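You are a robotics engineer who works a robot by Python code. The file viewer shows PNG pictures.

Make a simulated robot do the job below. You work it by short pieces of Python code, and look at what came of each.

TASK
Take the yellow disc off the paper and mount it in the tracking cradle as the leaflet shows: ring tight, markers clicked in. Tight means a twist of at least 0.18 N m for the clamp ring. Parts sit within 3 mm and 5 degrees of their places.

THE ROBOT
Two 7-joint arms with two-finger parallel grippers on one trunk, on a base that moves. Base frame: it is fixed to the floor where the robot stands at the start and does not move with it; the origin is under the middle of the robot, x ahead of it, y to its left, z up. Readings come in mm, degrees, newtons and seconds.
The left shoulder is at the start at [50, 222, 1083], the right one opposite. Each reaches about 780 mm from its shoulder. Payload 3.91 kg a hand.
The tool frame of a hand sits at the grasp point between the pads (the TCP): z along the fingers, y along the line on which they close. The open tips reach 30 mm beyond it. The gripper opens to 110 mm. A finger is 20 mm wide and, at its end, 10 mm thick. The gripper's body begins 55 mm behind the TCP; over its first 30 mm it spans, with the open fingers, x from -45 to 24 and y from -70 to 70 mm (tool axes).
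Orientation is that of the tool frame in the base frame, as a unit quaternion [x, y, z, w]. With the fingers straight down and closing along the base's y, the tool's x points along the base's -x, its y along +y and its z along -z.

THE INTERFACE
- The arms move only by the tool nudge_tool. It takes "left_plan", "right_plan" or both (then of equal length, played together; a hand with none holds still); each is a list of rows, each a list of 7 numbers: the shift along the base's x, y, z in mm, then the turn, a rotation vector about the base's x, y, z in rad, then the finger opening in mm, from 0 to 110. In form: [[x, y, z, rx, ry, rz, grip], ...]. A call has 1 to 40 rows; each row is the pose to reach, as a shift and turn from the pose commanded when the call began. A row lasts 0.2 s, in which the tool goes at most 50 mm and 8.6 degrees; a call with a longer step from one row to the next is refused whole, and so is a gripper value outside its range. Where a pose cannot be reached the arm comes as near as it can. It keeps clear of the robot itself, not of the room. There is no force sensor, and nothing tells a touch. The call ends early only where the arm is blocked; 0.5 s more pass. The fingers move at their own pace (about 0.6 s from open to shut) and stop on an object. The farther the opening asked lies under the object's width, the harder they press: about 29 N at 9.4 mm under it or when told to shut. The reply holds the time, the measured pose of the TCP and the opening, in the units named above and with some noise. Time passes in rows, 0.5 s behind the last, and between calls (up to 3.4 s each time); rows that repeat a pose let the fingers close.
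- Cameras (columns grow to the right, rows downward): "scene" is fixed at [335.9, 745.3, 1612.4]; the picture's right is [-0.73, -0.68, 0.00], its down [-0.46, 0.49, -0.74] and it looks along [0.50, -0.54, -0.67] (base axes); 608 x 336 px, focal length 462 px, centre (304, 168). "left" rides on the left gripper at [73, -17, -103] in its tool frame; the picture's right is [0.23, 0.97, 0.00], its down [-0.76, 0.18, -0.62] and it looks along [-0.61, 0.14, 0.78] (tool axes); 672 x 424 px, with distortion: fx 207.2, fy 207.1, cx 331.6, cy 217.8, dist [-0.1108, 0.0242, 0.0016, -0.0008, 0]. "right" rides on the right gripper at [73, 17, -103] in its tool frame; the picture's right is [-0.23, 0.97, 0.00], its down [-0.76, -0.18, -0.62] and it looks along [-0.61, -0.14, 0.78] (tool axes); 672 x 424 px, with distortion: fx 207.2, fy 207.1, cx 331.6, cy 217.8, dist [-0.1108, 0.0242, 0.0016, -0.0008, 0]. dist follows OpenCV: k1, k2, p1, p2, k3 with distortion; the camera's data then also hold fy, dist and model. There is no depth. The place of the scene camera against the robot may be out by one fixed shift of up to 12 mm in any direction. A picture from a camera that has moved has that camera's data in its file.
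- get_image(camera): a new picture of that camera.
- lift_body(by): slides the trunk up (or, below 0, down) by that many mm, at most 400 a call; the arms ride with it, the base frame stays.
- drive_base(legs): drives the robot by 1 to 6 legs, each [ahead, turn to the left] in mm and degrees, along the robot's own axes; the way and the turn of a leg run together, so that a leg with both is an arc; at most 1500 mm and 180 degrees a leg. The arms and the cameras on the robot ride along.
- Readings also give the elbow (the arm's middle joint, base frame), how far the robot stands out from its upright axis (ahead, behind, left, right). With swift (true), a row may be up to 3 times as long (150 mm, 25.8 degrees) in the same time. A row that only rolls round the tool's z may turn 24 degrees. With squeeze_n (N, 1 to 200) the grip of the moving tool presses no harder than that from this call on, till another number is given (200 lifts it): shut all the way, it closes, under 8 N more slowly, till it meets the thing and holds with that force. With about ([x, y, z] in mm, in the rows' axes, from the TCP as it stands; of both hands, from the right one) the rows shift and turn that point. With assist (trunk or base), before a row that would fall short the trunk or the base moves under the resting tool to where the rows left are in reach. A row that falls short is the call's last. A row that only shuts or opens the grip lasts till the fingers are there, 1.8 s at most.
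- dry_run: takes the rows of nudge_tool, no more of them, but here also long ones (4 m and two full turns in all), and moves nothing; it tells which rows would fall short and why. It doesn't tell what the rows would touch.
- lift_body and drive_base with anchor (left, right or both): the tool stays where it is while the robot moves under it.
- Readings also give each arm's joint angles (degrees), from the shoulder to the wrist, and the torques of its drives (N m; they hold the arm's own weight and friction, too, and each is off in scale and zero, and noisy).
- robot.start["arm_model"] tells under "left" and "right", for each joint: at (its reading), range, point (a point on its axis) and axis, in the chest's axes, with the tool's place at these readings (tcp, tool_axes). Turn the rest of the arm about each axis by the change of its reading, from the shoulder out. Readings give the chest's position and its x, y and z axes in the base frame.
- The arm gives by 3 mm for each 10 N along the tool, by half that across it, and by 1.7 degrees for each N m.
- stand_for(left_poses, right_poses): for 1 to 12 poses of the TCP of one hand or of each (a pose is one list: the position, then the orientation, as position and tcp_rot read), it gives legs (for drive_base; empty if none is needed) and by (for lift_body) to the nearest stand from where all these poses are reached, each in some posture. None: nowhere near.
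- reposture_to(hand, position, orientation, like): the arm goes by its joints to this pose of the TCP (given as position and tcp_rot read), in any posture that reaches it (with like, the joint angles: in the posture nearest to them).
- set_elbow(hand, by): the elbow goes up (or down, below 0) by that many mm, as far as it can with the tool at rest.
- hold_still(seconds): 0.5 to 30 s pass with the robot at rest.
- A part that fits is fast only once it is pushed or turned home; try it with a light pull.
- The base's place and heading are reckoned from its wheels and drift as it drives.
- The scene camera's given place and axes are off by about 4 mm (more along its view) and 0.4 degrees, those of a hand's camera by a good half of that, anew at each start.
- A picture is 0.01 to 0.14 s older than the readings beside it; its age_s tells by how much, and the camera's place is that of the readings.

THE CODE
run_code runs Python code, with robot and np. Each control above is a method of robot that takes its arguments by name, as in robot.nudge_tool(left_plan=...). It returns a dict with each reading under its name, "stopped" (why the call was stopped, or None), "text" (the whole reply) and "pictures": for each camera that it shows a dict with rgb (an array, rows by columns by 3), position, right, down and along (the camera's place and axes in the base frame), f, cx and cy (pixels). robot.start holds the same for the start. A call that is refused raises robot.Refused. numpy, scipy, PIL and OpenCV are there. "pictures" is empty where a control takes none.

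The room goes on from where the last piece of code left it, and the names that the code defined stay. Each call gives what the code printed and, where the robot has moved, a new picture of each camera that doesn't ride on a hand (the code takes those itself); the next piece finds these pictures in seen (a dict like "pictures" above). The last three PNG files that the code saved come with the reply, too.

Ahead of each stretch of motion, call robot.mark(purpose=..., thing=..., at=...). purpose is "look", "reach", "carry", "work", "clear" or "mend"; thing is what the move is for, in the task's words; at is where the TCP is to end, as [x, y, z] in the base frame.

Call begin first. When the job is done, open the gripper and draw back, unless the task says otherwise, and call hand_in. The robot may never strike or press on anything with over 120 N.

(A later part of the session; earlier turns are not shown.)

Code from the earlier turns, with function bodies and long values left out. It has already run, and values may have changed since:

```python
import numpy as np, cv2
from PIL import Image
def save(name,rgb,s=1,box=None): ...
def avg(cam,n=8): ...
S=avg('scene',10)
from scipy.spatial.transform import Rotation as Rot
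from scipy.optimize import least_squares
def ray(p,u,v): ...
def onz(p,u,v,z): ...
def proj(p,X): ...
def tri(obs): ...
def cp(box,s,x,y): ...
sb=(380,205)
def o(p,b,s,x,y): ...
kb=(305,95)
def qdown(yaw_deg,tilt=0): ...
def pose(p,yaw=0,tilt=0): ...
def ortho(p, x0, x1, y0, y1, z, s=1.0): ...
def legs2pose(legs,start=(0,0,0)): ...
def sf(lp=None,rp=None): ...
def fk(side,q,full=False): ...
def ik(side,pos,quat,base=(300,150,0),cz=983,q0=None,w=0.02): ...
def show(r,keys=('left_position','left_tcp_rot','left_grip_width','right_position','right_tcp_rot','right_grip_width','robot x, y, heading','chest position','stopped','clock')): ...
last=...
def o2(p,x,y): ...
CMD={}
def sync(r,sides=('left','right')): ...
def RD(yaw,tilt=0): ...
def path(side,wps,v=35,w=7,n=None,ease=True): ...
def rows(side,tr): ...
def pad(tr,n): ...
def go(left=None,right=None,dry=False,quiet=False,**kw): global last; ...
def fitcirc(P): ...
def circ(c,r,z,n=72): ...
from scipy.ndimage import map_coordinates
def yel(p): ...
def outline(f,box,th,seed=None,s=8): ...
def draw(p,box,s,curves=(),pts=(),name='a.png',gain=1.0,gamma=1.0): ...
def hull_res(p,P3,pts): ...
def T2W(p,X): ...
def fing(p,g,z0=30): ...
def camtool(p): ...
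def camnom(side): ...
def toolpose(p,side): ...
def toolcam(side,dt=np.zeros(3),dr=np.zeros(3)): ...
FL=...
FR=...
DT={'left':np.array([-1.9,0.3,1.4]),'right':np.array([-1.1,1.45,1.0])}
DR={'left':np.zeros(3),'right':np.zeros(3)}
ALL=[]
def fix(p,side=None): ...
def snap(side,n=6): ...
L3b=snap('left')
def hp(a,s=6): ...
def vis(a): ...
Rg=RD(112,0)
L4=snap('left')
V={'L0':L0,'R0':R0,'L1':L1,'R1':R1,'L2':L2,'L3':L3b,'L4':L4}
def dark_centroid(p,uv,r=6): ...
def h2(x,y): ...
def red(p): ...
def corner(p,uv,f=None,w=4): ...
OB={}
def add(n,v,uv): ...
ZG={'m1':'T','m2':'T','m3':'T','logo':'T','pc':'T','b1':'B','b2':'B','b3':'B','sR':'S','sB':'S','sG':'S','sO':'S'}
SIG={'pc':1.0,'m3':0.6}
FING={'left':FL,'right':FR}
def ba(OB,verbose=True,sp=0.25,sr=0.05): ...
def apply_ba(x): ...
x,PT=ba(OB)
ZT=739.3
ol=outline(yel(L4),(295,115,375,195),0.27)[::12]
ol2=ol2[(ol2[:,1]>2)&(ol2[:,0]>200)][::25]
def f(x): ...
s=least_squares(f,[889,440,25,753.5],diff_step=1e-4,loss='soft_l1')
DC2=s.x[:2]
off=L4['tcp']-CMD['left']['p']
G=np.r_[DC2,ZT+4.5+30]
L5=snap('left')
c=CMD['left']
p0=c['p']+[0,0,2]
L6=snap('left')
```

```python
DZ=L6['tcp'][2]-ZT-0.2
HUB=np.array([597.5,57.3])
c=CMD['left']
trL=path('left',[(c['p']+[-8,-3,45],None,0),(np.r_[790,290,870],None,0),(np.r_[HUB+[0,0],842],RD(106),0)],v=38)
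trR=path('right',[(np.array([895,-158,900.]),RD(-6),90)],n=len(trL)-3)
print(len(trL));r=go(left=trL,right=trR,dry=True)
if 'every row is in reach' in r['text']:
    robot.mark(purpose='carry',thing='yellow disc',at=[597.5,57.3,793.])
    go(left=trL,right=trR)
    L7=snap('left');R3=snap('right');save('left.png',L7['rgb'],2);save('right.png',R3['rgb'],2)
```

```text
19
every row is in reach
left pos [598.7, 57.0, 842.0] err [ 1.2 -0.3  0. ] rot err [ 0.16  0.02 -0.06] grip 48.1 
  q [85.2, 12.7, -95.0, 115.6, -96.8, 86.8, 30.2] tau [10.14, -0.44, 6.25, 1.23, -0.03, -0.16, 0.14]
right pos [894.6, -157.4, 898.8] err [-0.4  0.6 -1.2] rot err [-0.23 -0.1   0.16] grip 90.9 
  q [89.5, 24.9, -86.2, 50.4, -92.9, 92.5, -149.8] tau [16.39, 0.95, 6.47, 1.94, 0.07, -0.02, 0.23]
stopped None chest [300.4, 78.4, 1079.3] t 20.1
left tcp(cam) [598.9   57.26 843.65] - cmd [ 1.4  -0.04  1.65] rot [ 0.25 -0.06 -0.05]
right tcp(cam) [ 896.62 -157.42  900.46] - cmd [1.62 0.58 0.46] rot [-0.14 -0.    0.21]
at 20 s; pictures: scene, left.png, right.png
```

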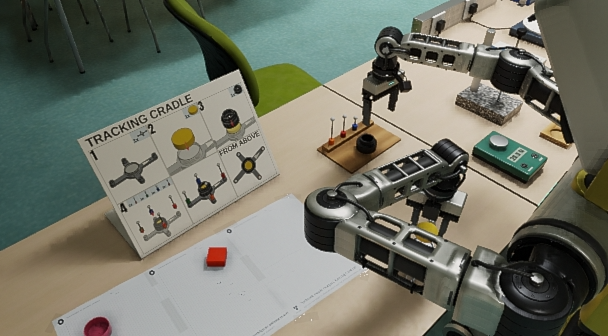

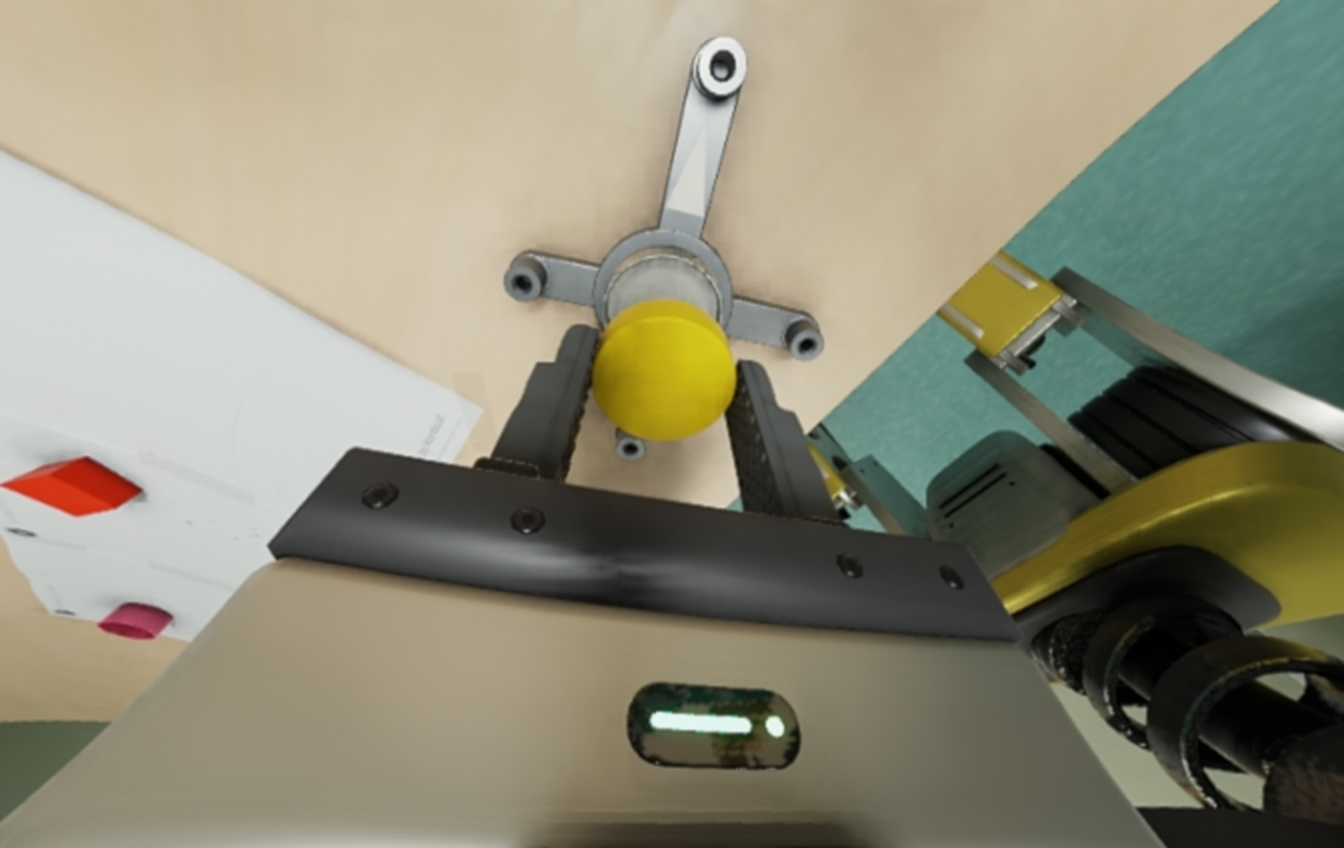

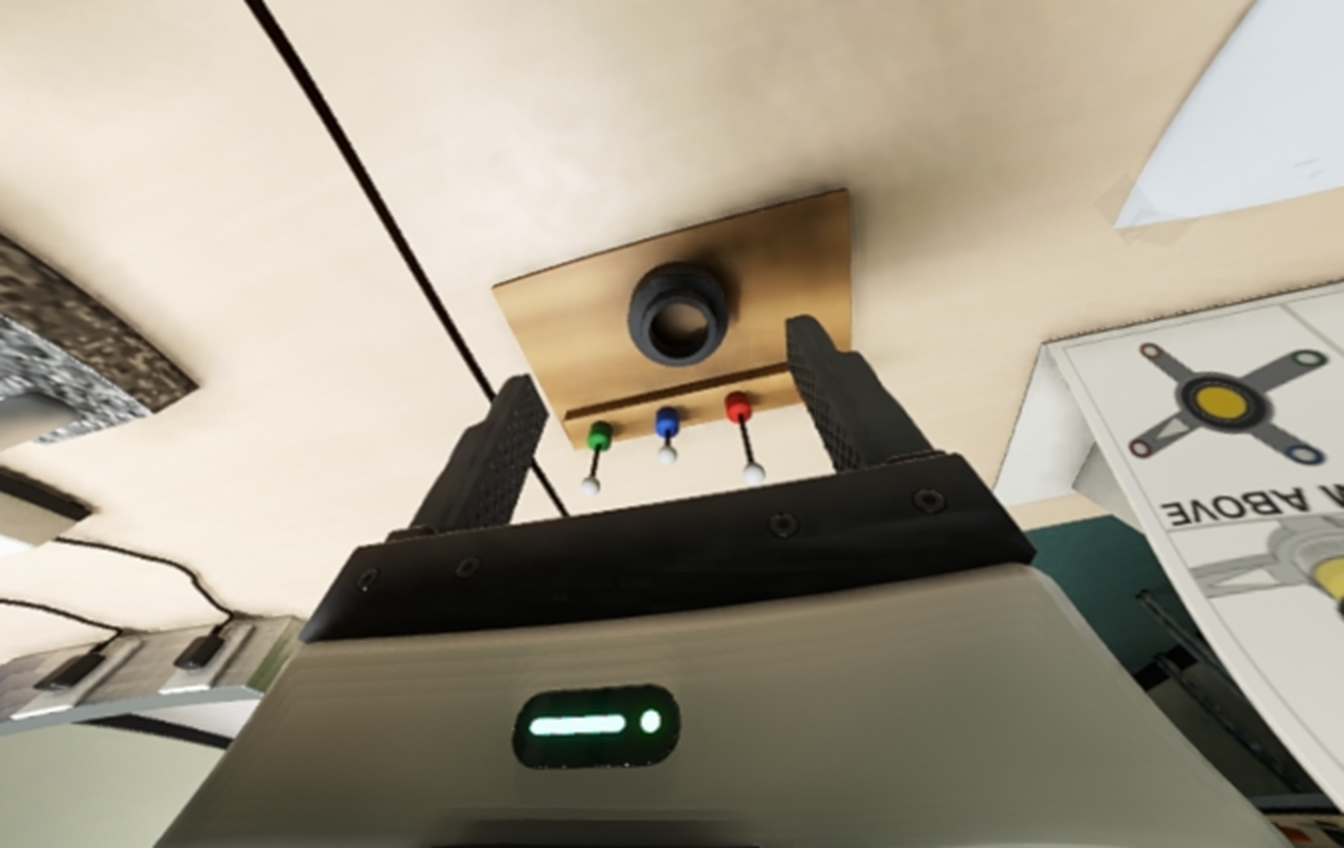

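```python
V['L7']=L7;V['R3']=R3
bxs={'sR':(340,13),'sB':(242,120),'sO':(383,151),'sG':(295,203)}
Image.fromarray(np.hstack([draw(L7,(b[0],b[1],b[0]+40,b[1]+40),10,name=None) for b in bxs.values()])).save('a.png')
draw(L7,(285,100,385,230),10,name='b.png')
```

```text
at 20 s; pictures: a.png, b.png
```

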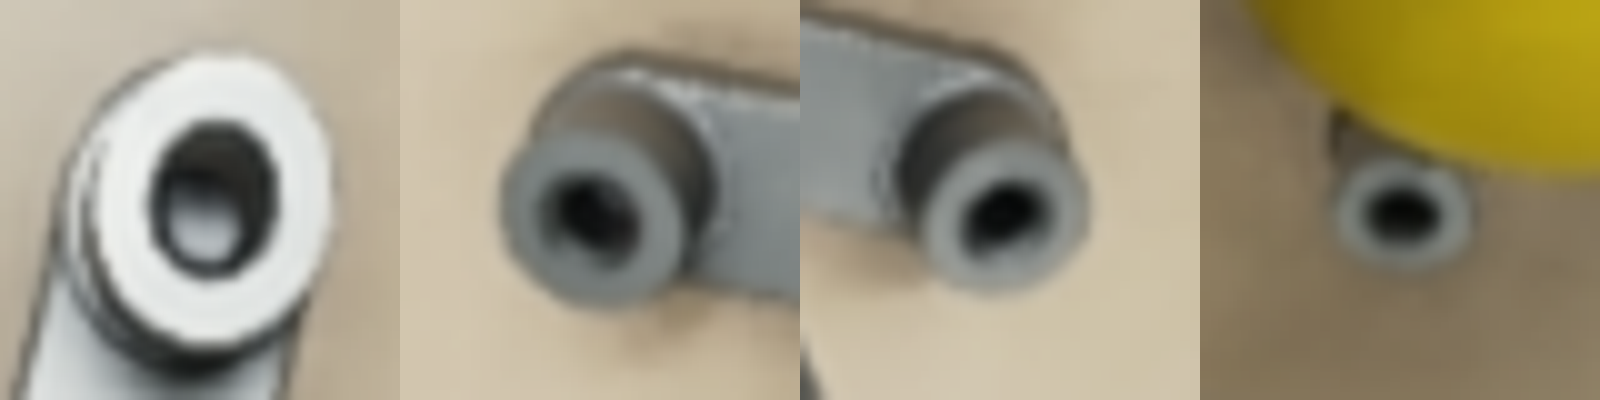

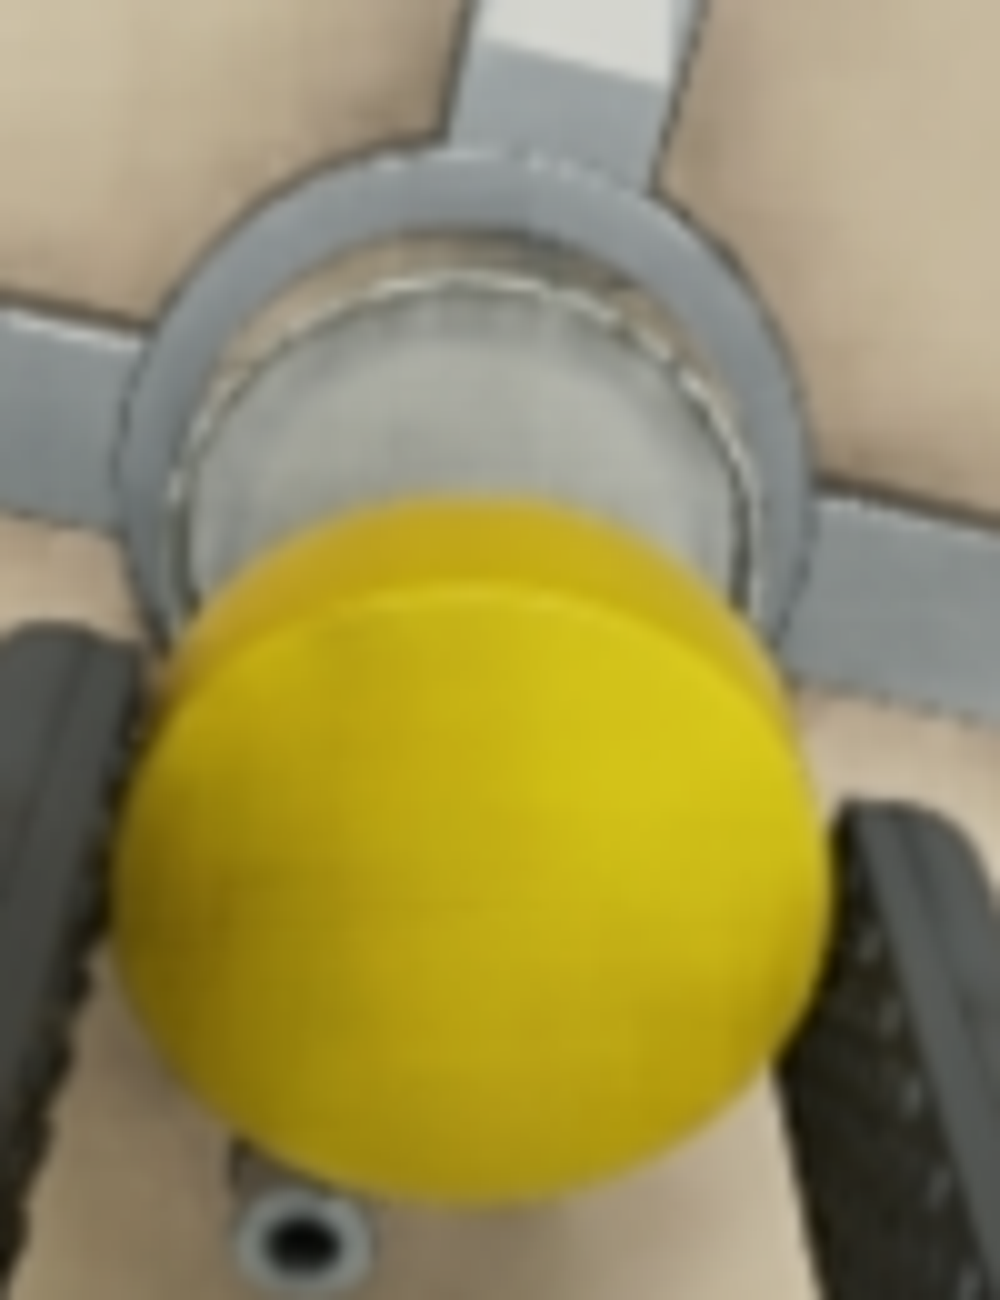

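```python
for n,xy in {'sR':(214,200),'sB':(193,220),'sO':(203,215),'sG':(204,215)}.items(): add(n,'L7',cp(bxs[n],10,*xy))
x,PT=ba(OB);apply_ba(x)
ZS=PT['sR'][2]
SO=onz(L7,*OB['sO']['L7'],ZS);print('sO',SO)
a,b,c_,d=PT['sR'][:2],PT['sG'][:2],PT['sB'][:2],SO[:2]
t=np.linalg.solve(np.c_[b-a,-(d-c_)],c_-a);HUB=a+t[0]*(b-a);print('hub',HUB,[round(np.linalg.norm(q-HUB),1) for q in(a,b,c_,d)],[round(np.degrees(np.arctan2(*(q-HUB)[::-1])),1) for q in(a,b,c_,d)])
rim=[(176,500),(200,420),(290,330),(370,290),(470,275),(560,288),(690,378),(745,480),(752,570)]
for z in (755,758,761,764):
    Pp=np.array([onz(L7,*cp((285,100),10,*q),z) for q in rim]);print(z,fitcirc(Pp))
fl=[(135,400),(175,300),(280,195),(400,155),(560,160),(700,225),(790,370),(812,560)]
for z in (745,748):
    Pp=np.array([onz(L7,*cp((285,100),10,*q),z) for q in fl]);print('flange',z,fitcirc(Pp))
# disc in the tool frame
tc=toolcam('left',DT['left'],DR['left'])
top=[(113,880),(150,745),(260,632),(400,590),(540,588),(680,645),(790,765),(830,880),(780,1055),(640,1170),(480,1207),(300,1170),(170,1055)]
bot=[(180,665),(300,545),(400,505),(480,495),(580,510),(700,575)]
for z in (20,21,22,23):
    print('disc top',z,fitcirc(np.array([onz(tc,*cp((285,100),10,*q),z) for q in top])))
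for z in (34,35,36,37): print('disc bot',z,fitcirc(np.array([onz(tc,*cp((285,100),10,*q),z) for q in bot])))
```

```text
big m2 R1 [ 0.01 -0.75]
  big m3 L2 [-1.65  1.54]
  big m3 L4 [0.7  0.69]
  big pc L1 [0.61 0.09]
cost 35.0 n 60
left [-1.71  0.46  1.28  0.06 -0.1  -0.01] [0.36 0.27 0.47 0.08 0.09 0.07]
right [-1.31  1.98  1.09  0.05  0.02 -0.16] [0.41 0.28 0.52 0.08 0.1  0.07]
finger [ 9.53  0.91 29.81] {'B': (np.float64(760.59), np.float64(0.53)), 'S': (np.float64(761.99), np.float64(0.93)), 'T': (np.float64(739.26), np.float64(0.7))}
  m1 [976.81 319.96 739.5 ] [0.57 0.55 0.71]
  m2 [1009.37  517.72  739.53] [0.59 0.39 0.66]
  m3 [1042.1   717.68  738.56] [1.38 2.44 1.06]
  logo [711.9  359.43 739.26] [0.51 0.47 0.68]
  b1 [931.55 422.43 760.67] [0.31 0.33 0.52]
  b2 [958.25 393.66 760.6 ] [0.33 0.4  0.53]
  b3 [928.61 366.16 760.51] [0.31 0.44 0.55]
  sR [625.57 -33.03 761.95] [0.37 0.37 0.94]
  sB [660.83  75.58 761.99] [0.37 0.45 0.93]
  sG [575.5  138.68 762.02] [0.4  0.56 0.93]
  pc [660.91 170.92 739.38] [1.17 1.37 0.98]
sO [530.57835631  37.62571243 761.95238585]
hub [599.13869684  57.60476121] [np.float64(94.4), np.float64(84.4), np.float64(64.3), np.float64(71.4)] [np.float64(-73.7), np.float64(106.3), np.float64(16.2), np.float64(-163.8)]
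755 (array([598.02536041,  61.44494701]), np.float64(27.985124221207403), np.float64(0.18236008645072846))
758 (array([598.59760091,  60.3621758 ]), np.float64(27.543534345399305), np.float64(0.17948254453630624))
761 (array([599.16984142,  59.27940459]), np.float64(27.10194446961387), np.float64(0.17660500262190204))
764 (array([599.74208192,  58.19663338]), np.float64(26.66035459379848), np.float64(0.17372746070747233))
flange 745 (array([598.54387291,  59.13638746]), np.float64(34.521251979418935), np.float64(0.35758574824253286))
flange 748 (array([599.07974565,  58.14232967]), np.float64(34.00374549358946), np.float64(0.3522251968908847))
disc top 20 (array([-1.52515423,  0.19173318]), np.float64(24.692597089582307), np.float64(0.28232640679593873))
disc top 21 (array([-2.12337946,  0.32921388]), np.float64(24.895469262206785), np.float64(0.28464597534225794))
disc top 22 (array([-2.72160468,  0.46669459]), np.float64(25.098341434831262), np.float64(0.2869655438885785))
disc top 23 (array([-3.31982991,  0.60417529]), np.float64(25.30121360745575), np.float64(0.2892851124348971))
disc bot 34 (array([-0.29652957,  0.47778038]), np.float64(24.040717200918383), np.float64(0.07388109262624246))
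disc bot 35 (array([-0.82399051,  0.60318665]), np.float64(24.21785832715045), np.float64(0.07442547654980514))
disc bot 36 (array([-1.35145146,  0.72859292]), np.float64(24.39499945338251), np.float64(0.07496986047336576))
disc bot 37 (array([-1.87891241,  0.85399919]), np.float64(24.57214057961455), np.float64(0.07551424439692993))
at 20 s; pictures: none, as the robot has not moved
```

```python
HUB=np.array([599.4,57.6]);dtool=np.array([-1.4,0.3,36.2])
Rl=CMD['left']['R']
off=L7['tcp']-CMD['left']['p']
tgt=np.r_[HUB,768.5]-L7['rot'].apply(dtool)
go(left=path('left',[(tgt-off*[1,1,0.5],None,0)],v=18))
L8=snap('left');V['L8']=L8
print('disc bottom',T2W(L8,dtool))
draw(L8,(280,115,390,235),10,[circ(HUB,26.4,765.7),circ(HUB,33.8,749.5)],name='a.png')
save('left.png',L8['rgb'],2)
```

```text
left pos [598.4, 55.4, 803.5] err [-0.2 -0.8 -0.4] rot err [ 0.16  0.02 -0.06] grip 48.1 
  q [81.3, 12.1, -99.3, 113.4, -102.3, 83.5, 29.8] tau [9.89, -0.99, 5.66, 1.11, -0.07, -0.19, -0.01]
stopped None chest [300.4, 78.4, 1079.3] t 21.4
left tcp(cam) [598.45  55.99 802.98] - cmd [-0.18 -0.22 -0.89] rot [ 0.22 -0.1  -0.03]
disc bottom [597.84577551  57.39107778 766.78573099]
at 21 s; pictures: scene, a.png, left.png
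```

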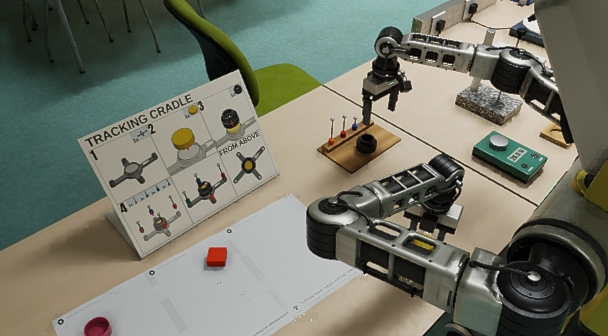

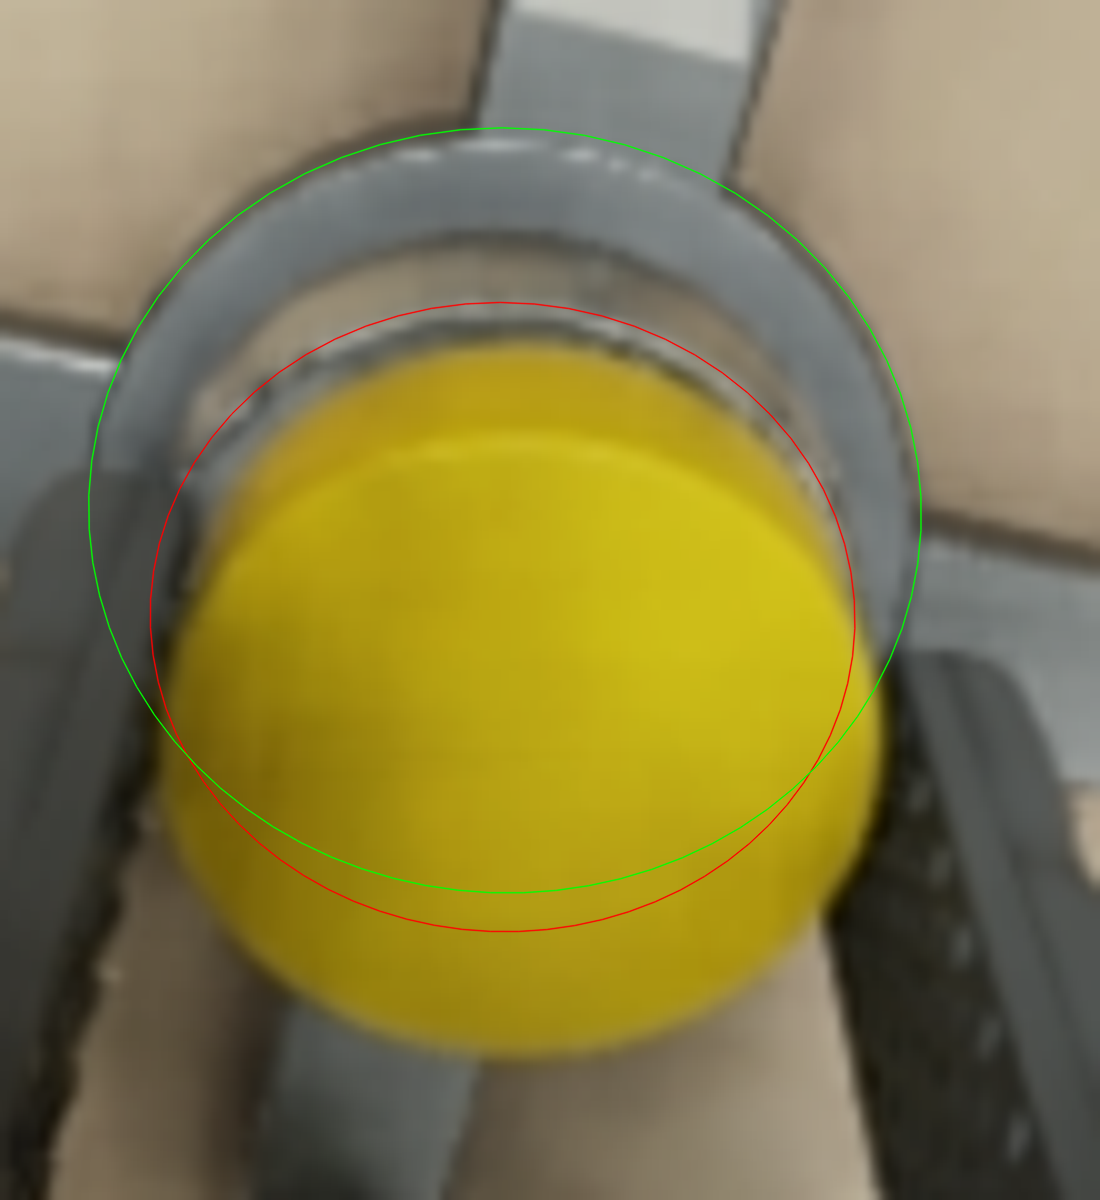

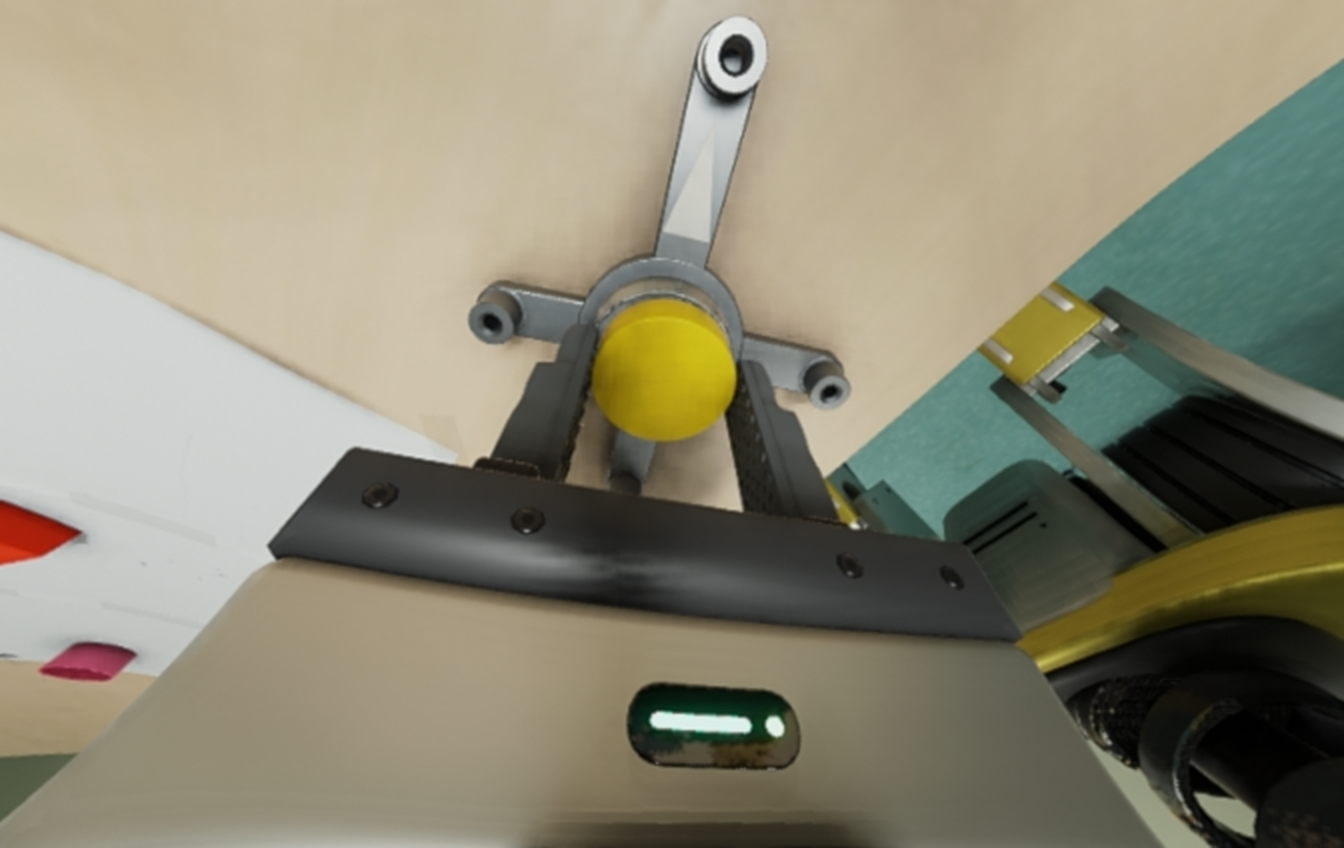

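```python
p0=CMD['left']['p']+[1.5,0.2,0]
go(left=[(p0+[0,0,0.3],Rl,0),(p0+[0,0,-0.5],Rl,0),(p0+[0,0,-2.5],Rl,0),(p0+[0,0,-4.5],Rl,0),(p0+[0,0,-5.5],Rl,0)])
L9=snap('left');V['L9']=L9
print('disc bottom',T2W(L9,dtool))
draw(L9,(280,115,390,235),10,[circ(HUB,26.4,765.7),circ(HUB,33.8,749.5)],name='a.png')
```

```text
left pos [599.2, 56.8, 799.4] err [-0.9  0.4  1. ] rot err [ 0.16  0.02 -0.06] grip 48.1 
  q [80.9, 12.2, -99.7, 113.2, -102.8, 83.2, 29.5] tau [10.26, -0.98, 5.89, 1.05, -0.04, -0.08, 0.06]
stopped None chest [300.4, 78.4, 1079.3] t 22.6
left tcp(cam) [599.45  57.39 797.65] - cmd [-0.68  0.98 -0.72] rot [ 0.28  0.05 -0.18]
disc bottom [598.75170556  58.83135288 761.45393323]
at 23 s; pictures: scene, a.png
```

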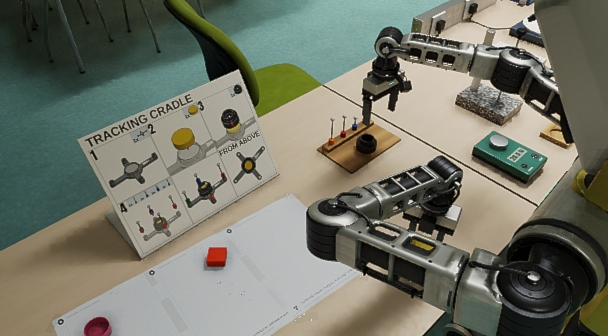

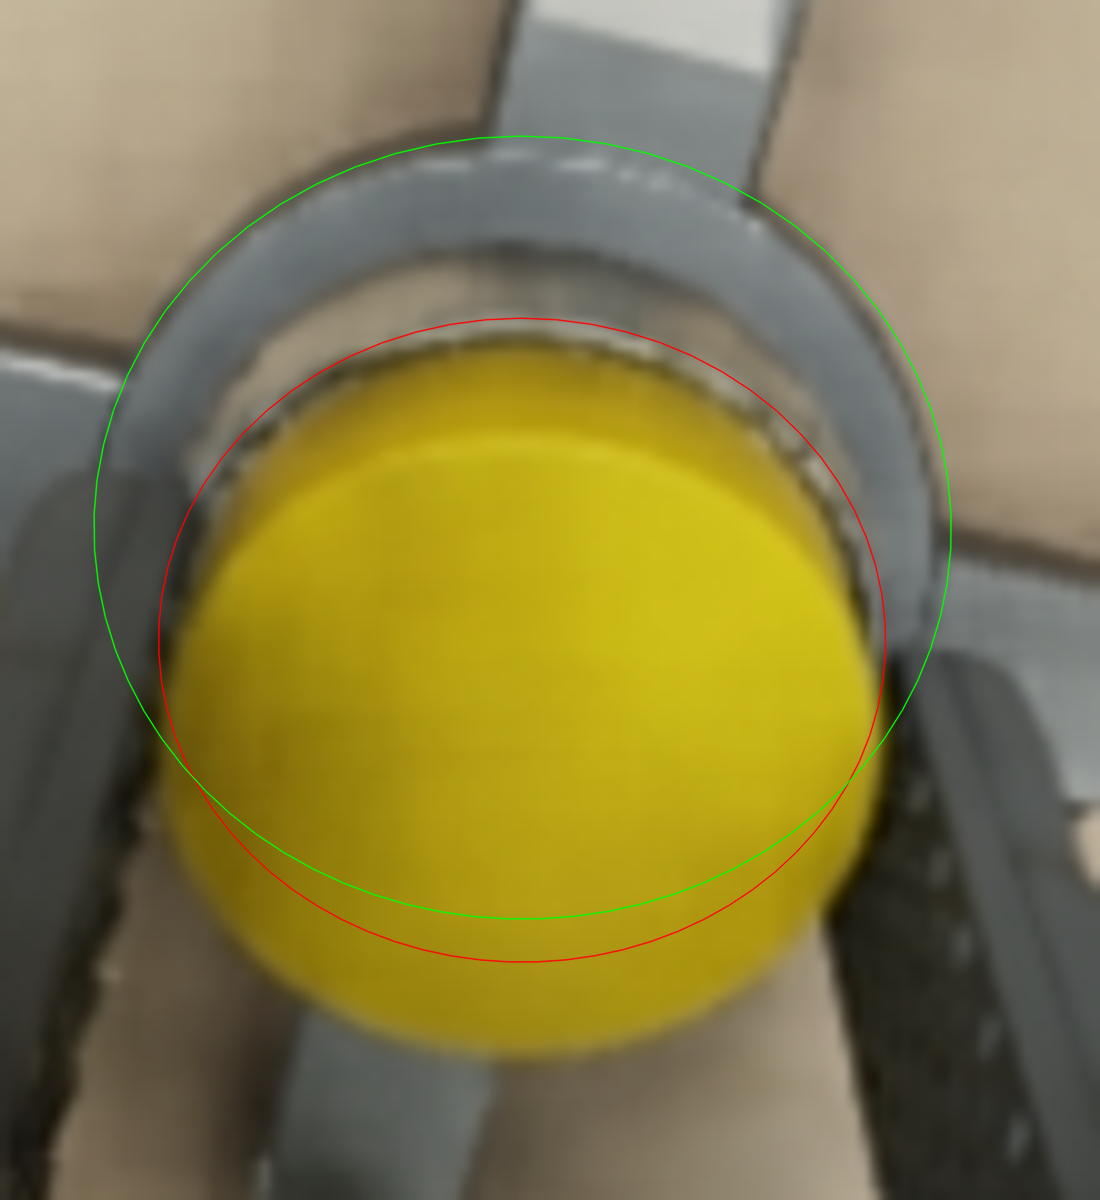

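```python
from scipy.optimize import minimize
def gray(p):
    if 'gray' not in p: p['gray']=p['rgb'].astype(float).mean(2)
    return p['gray']
def samp(p,P3,img=None):
    uv=proj(p,P3);return map_coordinates(gray(p) if img is None else img,[uv[:,1],uv[:,0]],order=1,mode='nearest')
def findsock(p,xy,z=762,r=4.1,rng=2.5):
    def sc(c): 
        a=samp(p,circ(c,r+0.7,z,48));b=samp(p,circ(c,r-0.7,z,48));return -np.mean(np.sqrt(np.clip(a-b,0,None)+1))
    g=np.arange(-rng,rng+.01,0.5);best=min(((sc(np.array(xy[:2])+[a,b]),a,b) for a in g for b in g))
    s=minimize(sc,np.array(xy[:2])+best[1:],method='Nelder-Mead',options={'xatol':0.01,'fatol':1e-3,'initial_simplex':np.array(xy[:2])+best[1:]+np.array([[0,0],[.3,0],[0,.3]])})
    return s.x,-s.fun
SK={'sR':PT['sR'][:2],'sB':PT['sB'][:2],'sG':PT['sG'][:2],'sO':SO[:2]}
def sockpatch(p,names,res,z=762):
    ims=[]
    for n in names:
        c=res[n];im=ortho(p,c[0]-14,c[0]+14,c[1]-14,c[1]+14,z,10).copy()
        cv2.circle(im,(140,140),41,(255,0,0),1,cv2.LINE_AA);cv2.circle(im,(140,140),80,(0,255,0),1,cv2.LINE_AA);ims.append(im[:280,:280])
    return np.hstack(ims)
rowsim=[]
for v in ['L7','L8','L9']:
    res={n:findsock(V[v],SK[n])[0] for n in ['sR','sB','sO']}
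    print(v,{n:res[n].round(2) for n in res},'BO',np.linalg.norm(res['sB']-res['sO']).round(2))
    rowsim.append(sockpatch(V[v],list(res),res))
    for n in res: add(n,v,proj(V[v],np.r_[res[n],762])[0])
Image.fromarray(np.vstack(rowsim)).save('a.png')
def camshift(p,obs,ref):
    def f(d): return np.concatenate([proj(p,np.r_[ref[n][:2],762]-d)[0]-obs[n] for n in obs])
    s=least_squares(f,[0,0,0]);return s.x,np.abs(s.fun).max()
ref={n:onz(L7,*OB[n]['L7'],762) for n in SK}
for v in ['L8','L9']: print(v,camshift(V[v],{n:OB[n][v] for n in ['sR','sB','sO']},ref))
```

```text
L7 {'sR': array([625.91, -32.39]), 'sB': array([661.07,  75.7 ]), 'sO': array([530.38,  37.91])} BO 136.04
L8 {'sR': array([625.62, -31.7 ]), 'sB': array([660.47,  75.83]), 'sO': array([529.93,  38.49])} BO 135.77
L9 {'sR': array([625.5 , -31.08]), 'sB': array([660.44,  75.35]), 'sO': array([531.09,  38.14])} BO 134.59
L8 (array([ 0.43535805, -0.57483778,  0.39638025]), np.float64(0.2767077398240474))
L9 (array([ 0.49389242, -0.91519128,  1.85809425]), np.float64(0.29321586128941135))
at 23 s; pictures: a.png
```

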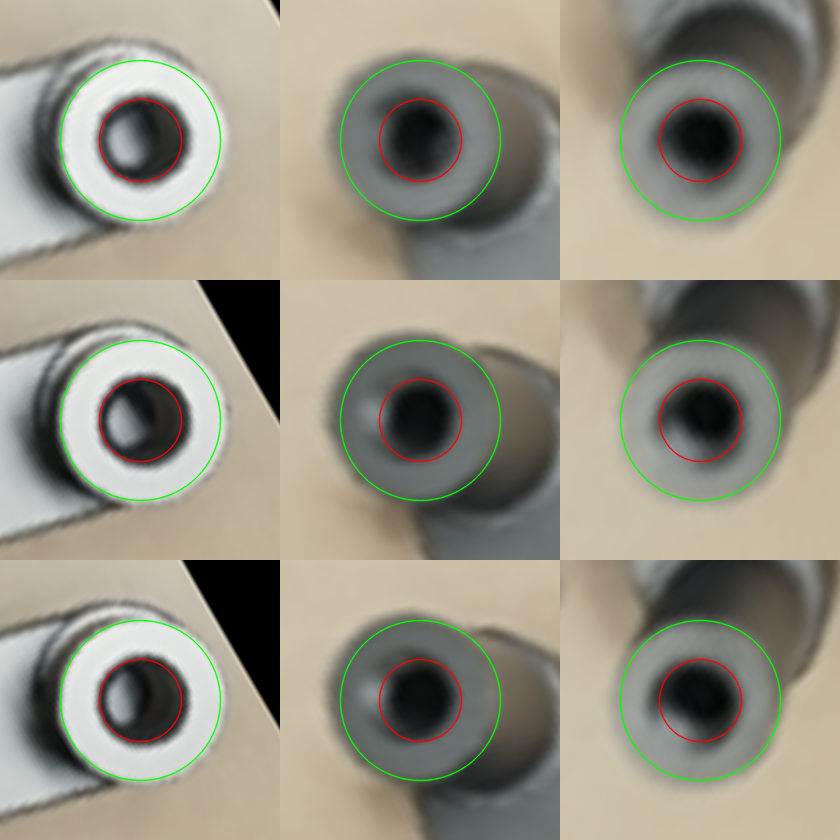

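```python
draw(R3,(280,120,400,250),9,name='a.png',gamma=0.6)
draw(R3,(235,80,440,250),6,name='b.png')
```

```text
at 23 s; pictures: a.png, b.png
```

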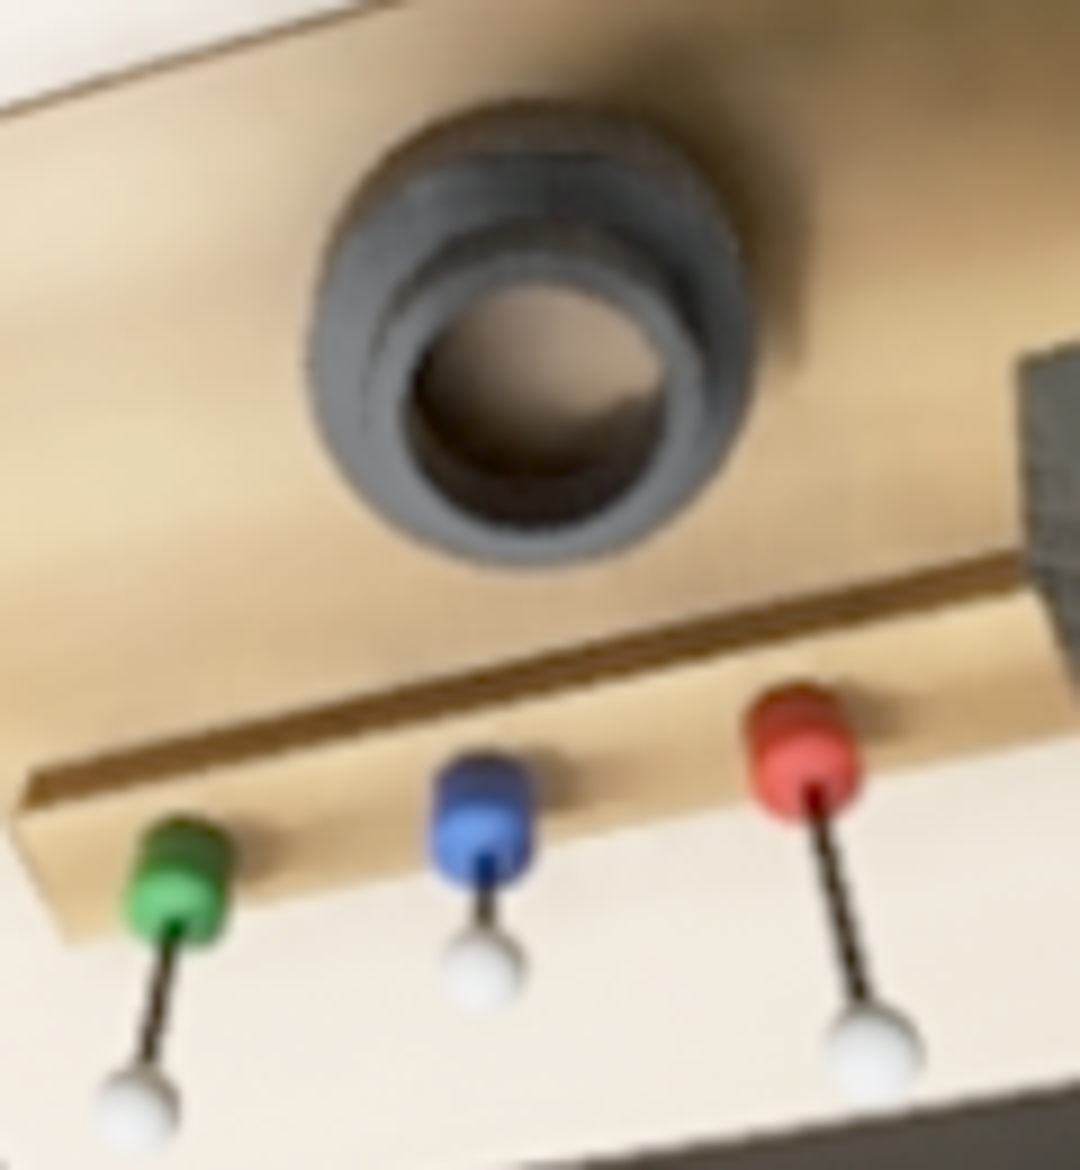

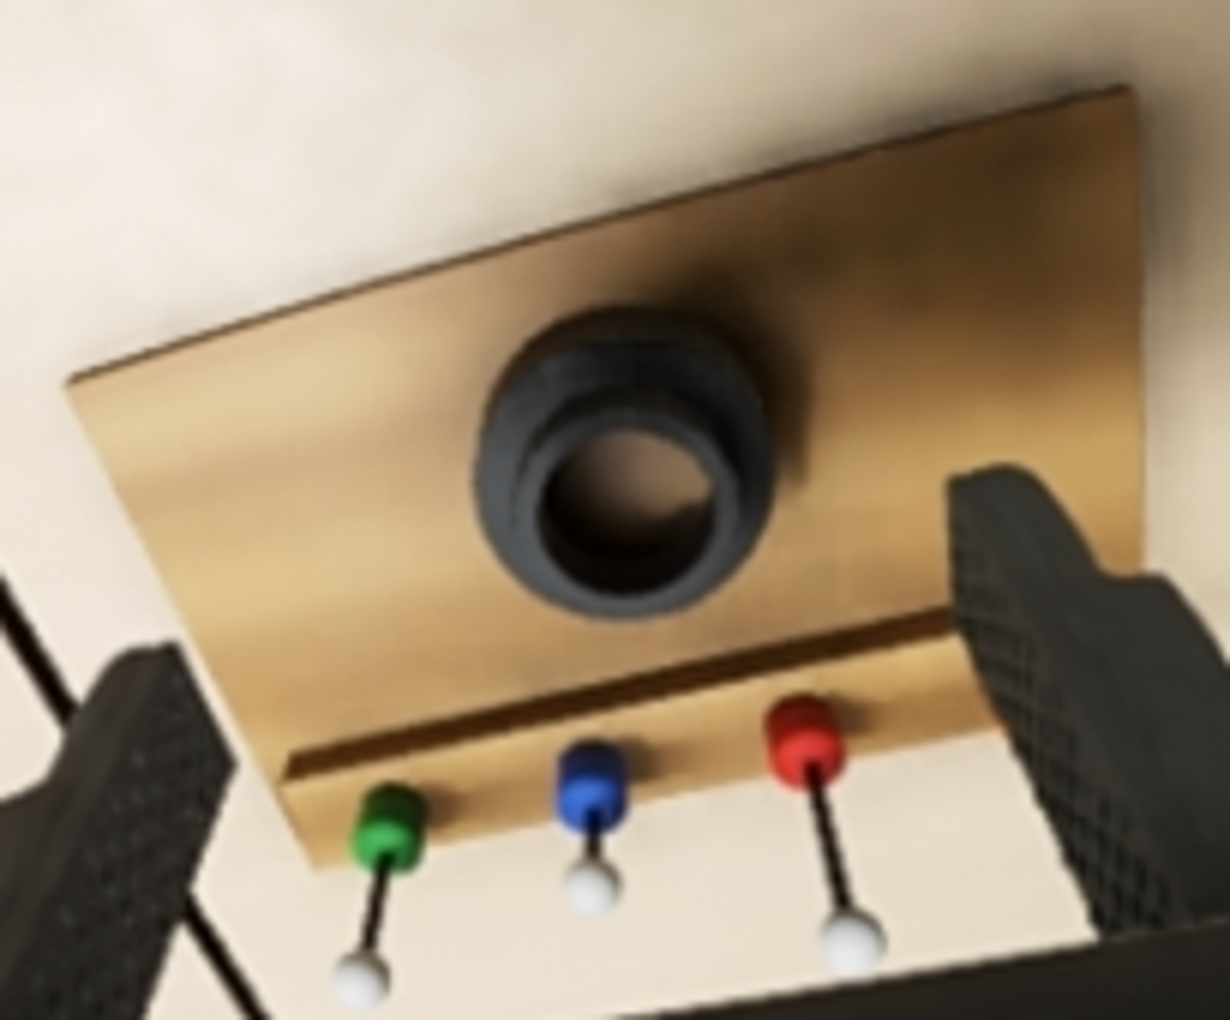

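```python
ab=(280,120);bb=(235,80);l1b=(100,150);r1b=(275-120,180)
add('ringtop','R3',cp(ab,9,535,410));add('ringtop','L1',cp(l1b,7,360,297));add('ringtop','R1',cp(r1b,7,1285,408))
add('bdR','R3',cp(bb,6,68,384));add('bdR','L1',cp(l1b,7,82,62));add('bdR','R1',cp(r1b,7,948,287))
add('bdL','R3',cp(bb,6,1134,93));add('bdL','R1',cp(r1b,7,1588,195));ZG['bdR']='D';ZG['bdL']='D'
add('gBall','R3',cp(ab,9,135,1110));add('gBall','L1',cp(l1b,7,125,478))
add('bBall','R3',cp(ab,9,483,970));add('bBall','L1',cp(l1b,7,302,480))
add('gTop','R3',cp(ab,9,175,908));add('gTop','L1',cp(l1b,7,218,403))
add('bTop','R3',cp(ab,9,483,842));add('bTop','L1',cp(l1b,7,350,431));ZG['gTop']='M';ZG['bTop']='M'
OBs={n:{v:uv for v,uv in OB[n].items() if v not in('L9',)} for n in OB if n!='m3'}
x,PT=ba(OBs,sp=0.7,sr=0.1);apply_ba(x)
sp={'sO':cp(sb,10,730,535),'sG':cp(sb,10,310,691),'sB':cp(sb,10,151,319),'sR':cp(sb,10,526,144),'m2':dark_centroid(S,(151.5,272),4),'m1':dark_centroid(S,(228.5,230.5),4),'pc':cp((0,0),3,1108,808),
    'bdL':cp(kb,10,468,772),'bdR':cp(kb,10,960,438),'gBall':cp(kb,10,620,118),'bBall':cp(kb,10,505,226),'ringtop':cp(kb,10,625,425)}
def scam(e):
    q={k:S[k] for k in('f','cx','cy')};R=Rot.from_rotvec(np.radians(e[3:]));q['position']=S['position']+e[:3]
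    for k in('right','down','along'):q[k]=R.apply(S[k])
    return q
s=least_squares(lambda e:np.r_[np.concatenate([proj(scam(e),PT[n])[0]-sp[n] for n in sp])/0.3,e[:3]/10,e[3:]/0.5],np.zeros(6));SE=s.x;print(SE,(s.fun[:-6]*0.3).round(1))
def sfix(p):
    q=scam(SE);q['rgb']=p['rgb'];return q
SC=sfix(S)
print('red ball',tri([o(SC,kb,10,397,212),o(R3,ab,9,873,1052)]),'red top',tri([o(SC,kb,10,383,373),o(R3,ab,9,808,772)]))
for z in (835,845,855): print('orange ball',onz(SC,*cp(kb,10,274,238),z))
print('orange top',onz(SC,*cp(kb,10,265,447),PT['gTop'][2]))
```

```text
cost 21.1 n 77
left [-1.41  0.38  0.86  0.05 -0.1  -0.01] [0.44 0.32 0.59 0.1  0.12 0.08]
right [-0.99  2.13  0.7   0.11  0.03 -0.19] [0.46 0.38 0.61 0.11 0.13 0.09]
finger [ 9.57  1.12 29.94] {'B': (np.float64(760.94), np.float64(0.85)), 'D': (np.float64(744.95), np.float64(1.72)), 'M': (np.float64(776.62), np.float64(2.05)), 'S': (np.float64(762.12), np.float64(1.05)), 'T': (np.float64(740.03), np.float64(0.92))}
  m1 [976.52 319.88 740.38] [0.71 0.67 0.91]
  m2 [1009.41  517.64  739.97] [0.88 0.66 0.95]
  logo [711.86 359.41 739.61] [0.6  0.66 0.89]
  b1 [931.64 422.26 760.99] [0.55 0.5  0.85]
  b2 [958.34 393.48 760.94] [0.61 0.57 0.85]
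  b3 [928.62 365.87 760.9 ] [0.54 0.62 0.87]
  sR [625.57 -32.8  762.12] [0.44 0.51 1.06]
  sB [660.66  75.17 762.09] [0.43 0.54 1.05]
  sG [575.48 138.68 762.16] [0.48 0.68 1.05]
  pc [660.91 170.88 740.13] [1.2  1.39 1.13]
  sO [529.86  37.55 762.13] [0.71 0.56 1.07]
  ringtop [ 921.6  -155.9   782.02] [1.15 0.73 1.8 ]
  bdR [ 871.09 -262.26  744.95] [0.96 1.13 1.72]
  bdL [885.21 -43.67 744.95] [1.   0.76 1.72]
  gBall [ 987.28 -235.88  818.95] [2.23 1.8  2.41]
  bBall [ 991.25 -186.02  802.86] [1.81 1.09 2.05]
  gTop [ 985.79 -234.79  776.61] [1.69 1.38 2.05]
  bTop [ 988.69 -185.17  776.63] [1.68 1.05 2.05]
[ 10.89728775 -18.2795022    2.29292828   0.02526809   0.23543656   0.03822455] [-0.   0.3 -0.2  0.6  0.1  0.2  0.1  0.1 -0.2  0.2  0.1  0.   0.2 -2.  -0.   0.5  0.2 -0.2  0.2 -0.2 -0.2  0.  -0.2  0.4]
red ball (array([ 993.25075437, -135.21892602,  835.09385529]), [0.9817571202723918, 0.981757120272461]) red top (array([ 993.41228832, -135.12590687,  775.9968265 ]), [0.21725382597991028, 0.21725382598002493])
orange ball [1009.52970001 -100.96116104  835.        ]
orange ball [1001.02978436  -90.34183093  845.        ]
orange ball [992.52986871 -79.72250082 855.        ]
orange top [995.45533721 -84.41573502 776.60979264]
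at 23 s; pictures: none, as the robot has not moved
```

```python
RC=PT['ringtop'][:2]
def fit_circle_at(p,box,s,pts,c,z0):
    uv=[cp(box,s,*q) for q in pts]
    def f(x): return [np.linalg.norm(onz(p,*q,x[1])[:2]-c)-x[0] for q in uv]
    r=least_squares(f,[25,z0]);return r.x.round(1),np.std(r.fun).round(2)
print('inner top',fit_circle_at(R3,ab,9,[(403,405),(450,315),(535,283),(625,315),(667,400),(630,495),(535,533),(440,495)],RC,780))
print('outer top',fit_circle_at(R3,ab,9,[(370,410),(430,285),(535,250),(650,295),(703,410),(535,570)],RC,780))
print('shoulder',fit_circle_at(R3,ab,9,[(307,370),(335,265),(420,180),(520,152),(630,172),(757,350),(715,470),(360,480)],RC,770))
print('bottom',fit_circle_at(R3,ab,9,[(345,205),(400,143),(470,105),(540,97),(620,112),(700,180)],RC,745))
for side,p,yaw,tl in [('right',[921.6,-156,785],-6,0)]:
    for cz in (1079,1050,1030): print(cz,ik(side,p,qdown(yaw,tl),(300.4,78.4,-1.04),cz,np.array(last[side+'_joint angles'])))
uG=(PT['sG'][:2]-HUB);uG/=np.linalg.norm(uG)
for yaw,tl in [(106.3,-50),(106.3,-45),(106.3,-55)]:
    R=RD(yaw,tl);tip=np.r_[PT['sG'][:2],752];p=tip-R.apply([0,0,28])
    for cz in (1079,1050,1030): print(yaw,tl,p.round(),cz,ik('left',p,R.as_quat(),(300.4,78.4,-1.04),cz,np.array(last['left_joint angles'])))
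for yaw in (85,0,-90,-180,-240):
    print(yaw,ik('right',[599,57,800],qdown(yaw),(300.4,78.4,-1.04),1050,np.array([70,20,-82,120,-105,100,-82-yaw])))
```

```text
inner top (array([ 16.6, 786.2]), np.float64(0.49))
outer top (array([ 21. , 787.7]), np.float64(0.55))
shoulder (array([ 28.7, 772.8]), np.float64(0.65))
bottom (array([ 29.1, 750.5]), np.float64(0.49))
1079 (array([  79.4,    8.9,  -87.4,   17.9,  -94.1,   80.3, -165.9]), np.float64(0.0), np.float64(0.0), array([ 638., -176., 1025.]))
1050 (array([  82. ,   12.4,  -87.4,   25.1,  -94.1,   83.3, -162.3]), np.float64(0.0), np.float64(0.0), array([ 638., -195., 1010.]))
1030 (array([  83.9,   13.8,  -87.2,   27.8,  -93.9,   85.3, -160.9]), np.float64(0.0), np.float64(0.0), array([ 638., -201., 1000.]))
106.3 -50 [569. 159. 770.] 1079 (array([  53. ,   66.3, -100.9,  136.3, -146.6,   22.9,   15.1]), np.float64(0.0), np.float64(0.0), array([467., 562., 993.]))
106.3 -50 [569. 159. 770.] 1050 (array([  59. ,   68.3, -102. ,  140.7, -141.9,   25.4,   14.9]), np.float64(0.0), np.float64(0.0), array([467., 567., 980.]))
106.3 -50 [569. 159. 770.] 1030 (array([  63. ,   69.5, -102.1,  143.4, -137.8,   27.2,   14.4]), np.float64(0.0), np.float64(0.0), array([467., 570., 971.]))
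106.3 -45 [570. 158. 772.] 1079 (array([  57.7,   64. , -102.9,  137.8, -144.3,   30.4,   17. ]), np.float64(0.0), np.float64(0.0), array([482., 556., 996.]))
106.3 -45 [570. 158. 772.] 1050 (array([  62.8,   65.7, -102.6,  141.9, -139.1,   33.1,   16.6]), np.float64(0.0), np.float64(0.0), array([482., 561., 982.]))
106.3 -45 [570. 158. 772.] 1030 (array([  66. ,   66.6, -101.5,  144. , -134.1,   34.7,   15.4]), np.float64(1.8), np.float64(0.2), array([482., 563., 971.]))
106.3 -55 [569. 161. 768.] 1079 (array([  47. ,   67.9,  -97.5,  134.2, -147.4,   15.5,   12.1]), np.float64(0.0), np.float64(0.0), array([453., 566., 988.]))
106.3 -55 [569. 161. 768.] 1050 (array([  54. ,   70.2, -100.2,  138.9, -143.9,   17.8,   12.9]), np.float64(0.0), np.float64(0.0), array([454., 571., 977.]))
106.3 -55 [569. 161. 768.] 1030 (array([  58.9,   71.6, -101.5,  141.8, -140.3,   19.4,   12.6]), np.float64(0.0), np.float64(0.0), array([454., 574., 969.]))
85 (array([  69.4,   19.2,  -83.6,  119.7, -107.3,   99. , -168. ]), np.float64(0.0), np.float64(0.0), array([ 615., -228.,  951.]))
0 (array([  69.4,   19.2,  -83.5,  119.7, -107.3,   99. ,  -83. ]), np.float64(0.0), np.float64(0.0), array([ 615., -229.,  951.]))
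-90 (array([  69.4,   19.2,  -83.5,  119.7, -107.3,   99. ,    7. ]), np.float64(0.0), np.float64(0.0), array([ 615., -229.,  951.]))
-180 (array([  69.4,   19.2,  -83.6,  119.7, -107.3,   99. ,   97. ]), np.float64(0.0), np.float64(0.0), array([ 615., -229.,  951.]))
-240 (array([  69.4,   19.2,  -83.6,  119.7, -107.3,   99. ,  157. ]), np.float64(0.0), np.float64(0.0), array([ 615., -228.,  951.]))
at 23 s; pictures: none, as the robot has not moved
```

```python
Rh=RD(106.3,-50);zh=Rh.apply([0,0,1])
tipH=np.r_[PT['sG'][:2],753];H=tipH-Rh.apply([0,0,26])
preH=H-zh*35+[0,0,20]
c=CMD['left']
op=[(c['p'],c['R'],62)]
def after(side,tr,wps,**kw):
    keep=CMD[side];CMD[side]={'p':tr[-1][0],'R':tr[-1][1],'g':tr[-1][2]}
    try: t2=path(side,wps,**kw)
    finally: CMD[side]=keep
    return tr+t2
trL=after('left',op,[(c['p']+[0,3,32],None,62),(np.r_[585,120,840],RD(106.3,-25),50),(preH,Rh,40)],v=30,w=6)
trR=path('right',[(np.array([922.,-156,850.]),RD(-6),84)],v=20)
print(len(trL),len(trR),preH,H)
r=go(left=trL+[(H,Rh,40)],right=pad(trR,len(trL))+[(np.array([923.5,-156,784.]),RD(-6),84)],dry=True)
```

```text
14 5 [562.36274894 183.52635513 812.21004419] [569.88785998 157.79248227 769.71247785]
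left hand would fall short: row 10, 11, 12, 13, 14 (row 10: joint 4 at its end (1 is at the shoulder); short by 4.0 mm and 1.0 degrees; another posture of the arm reaches the last pose; with assist the robot looks for a place from which the rows are in reach)
at 23 s; pictures: scene
```

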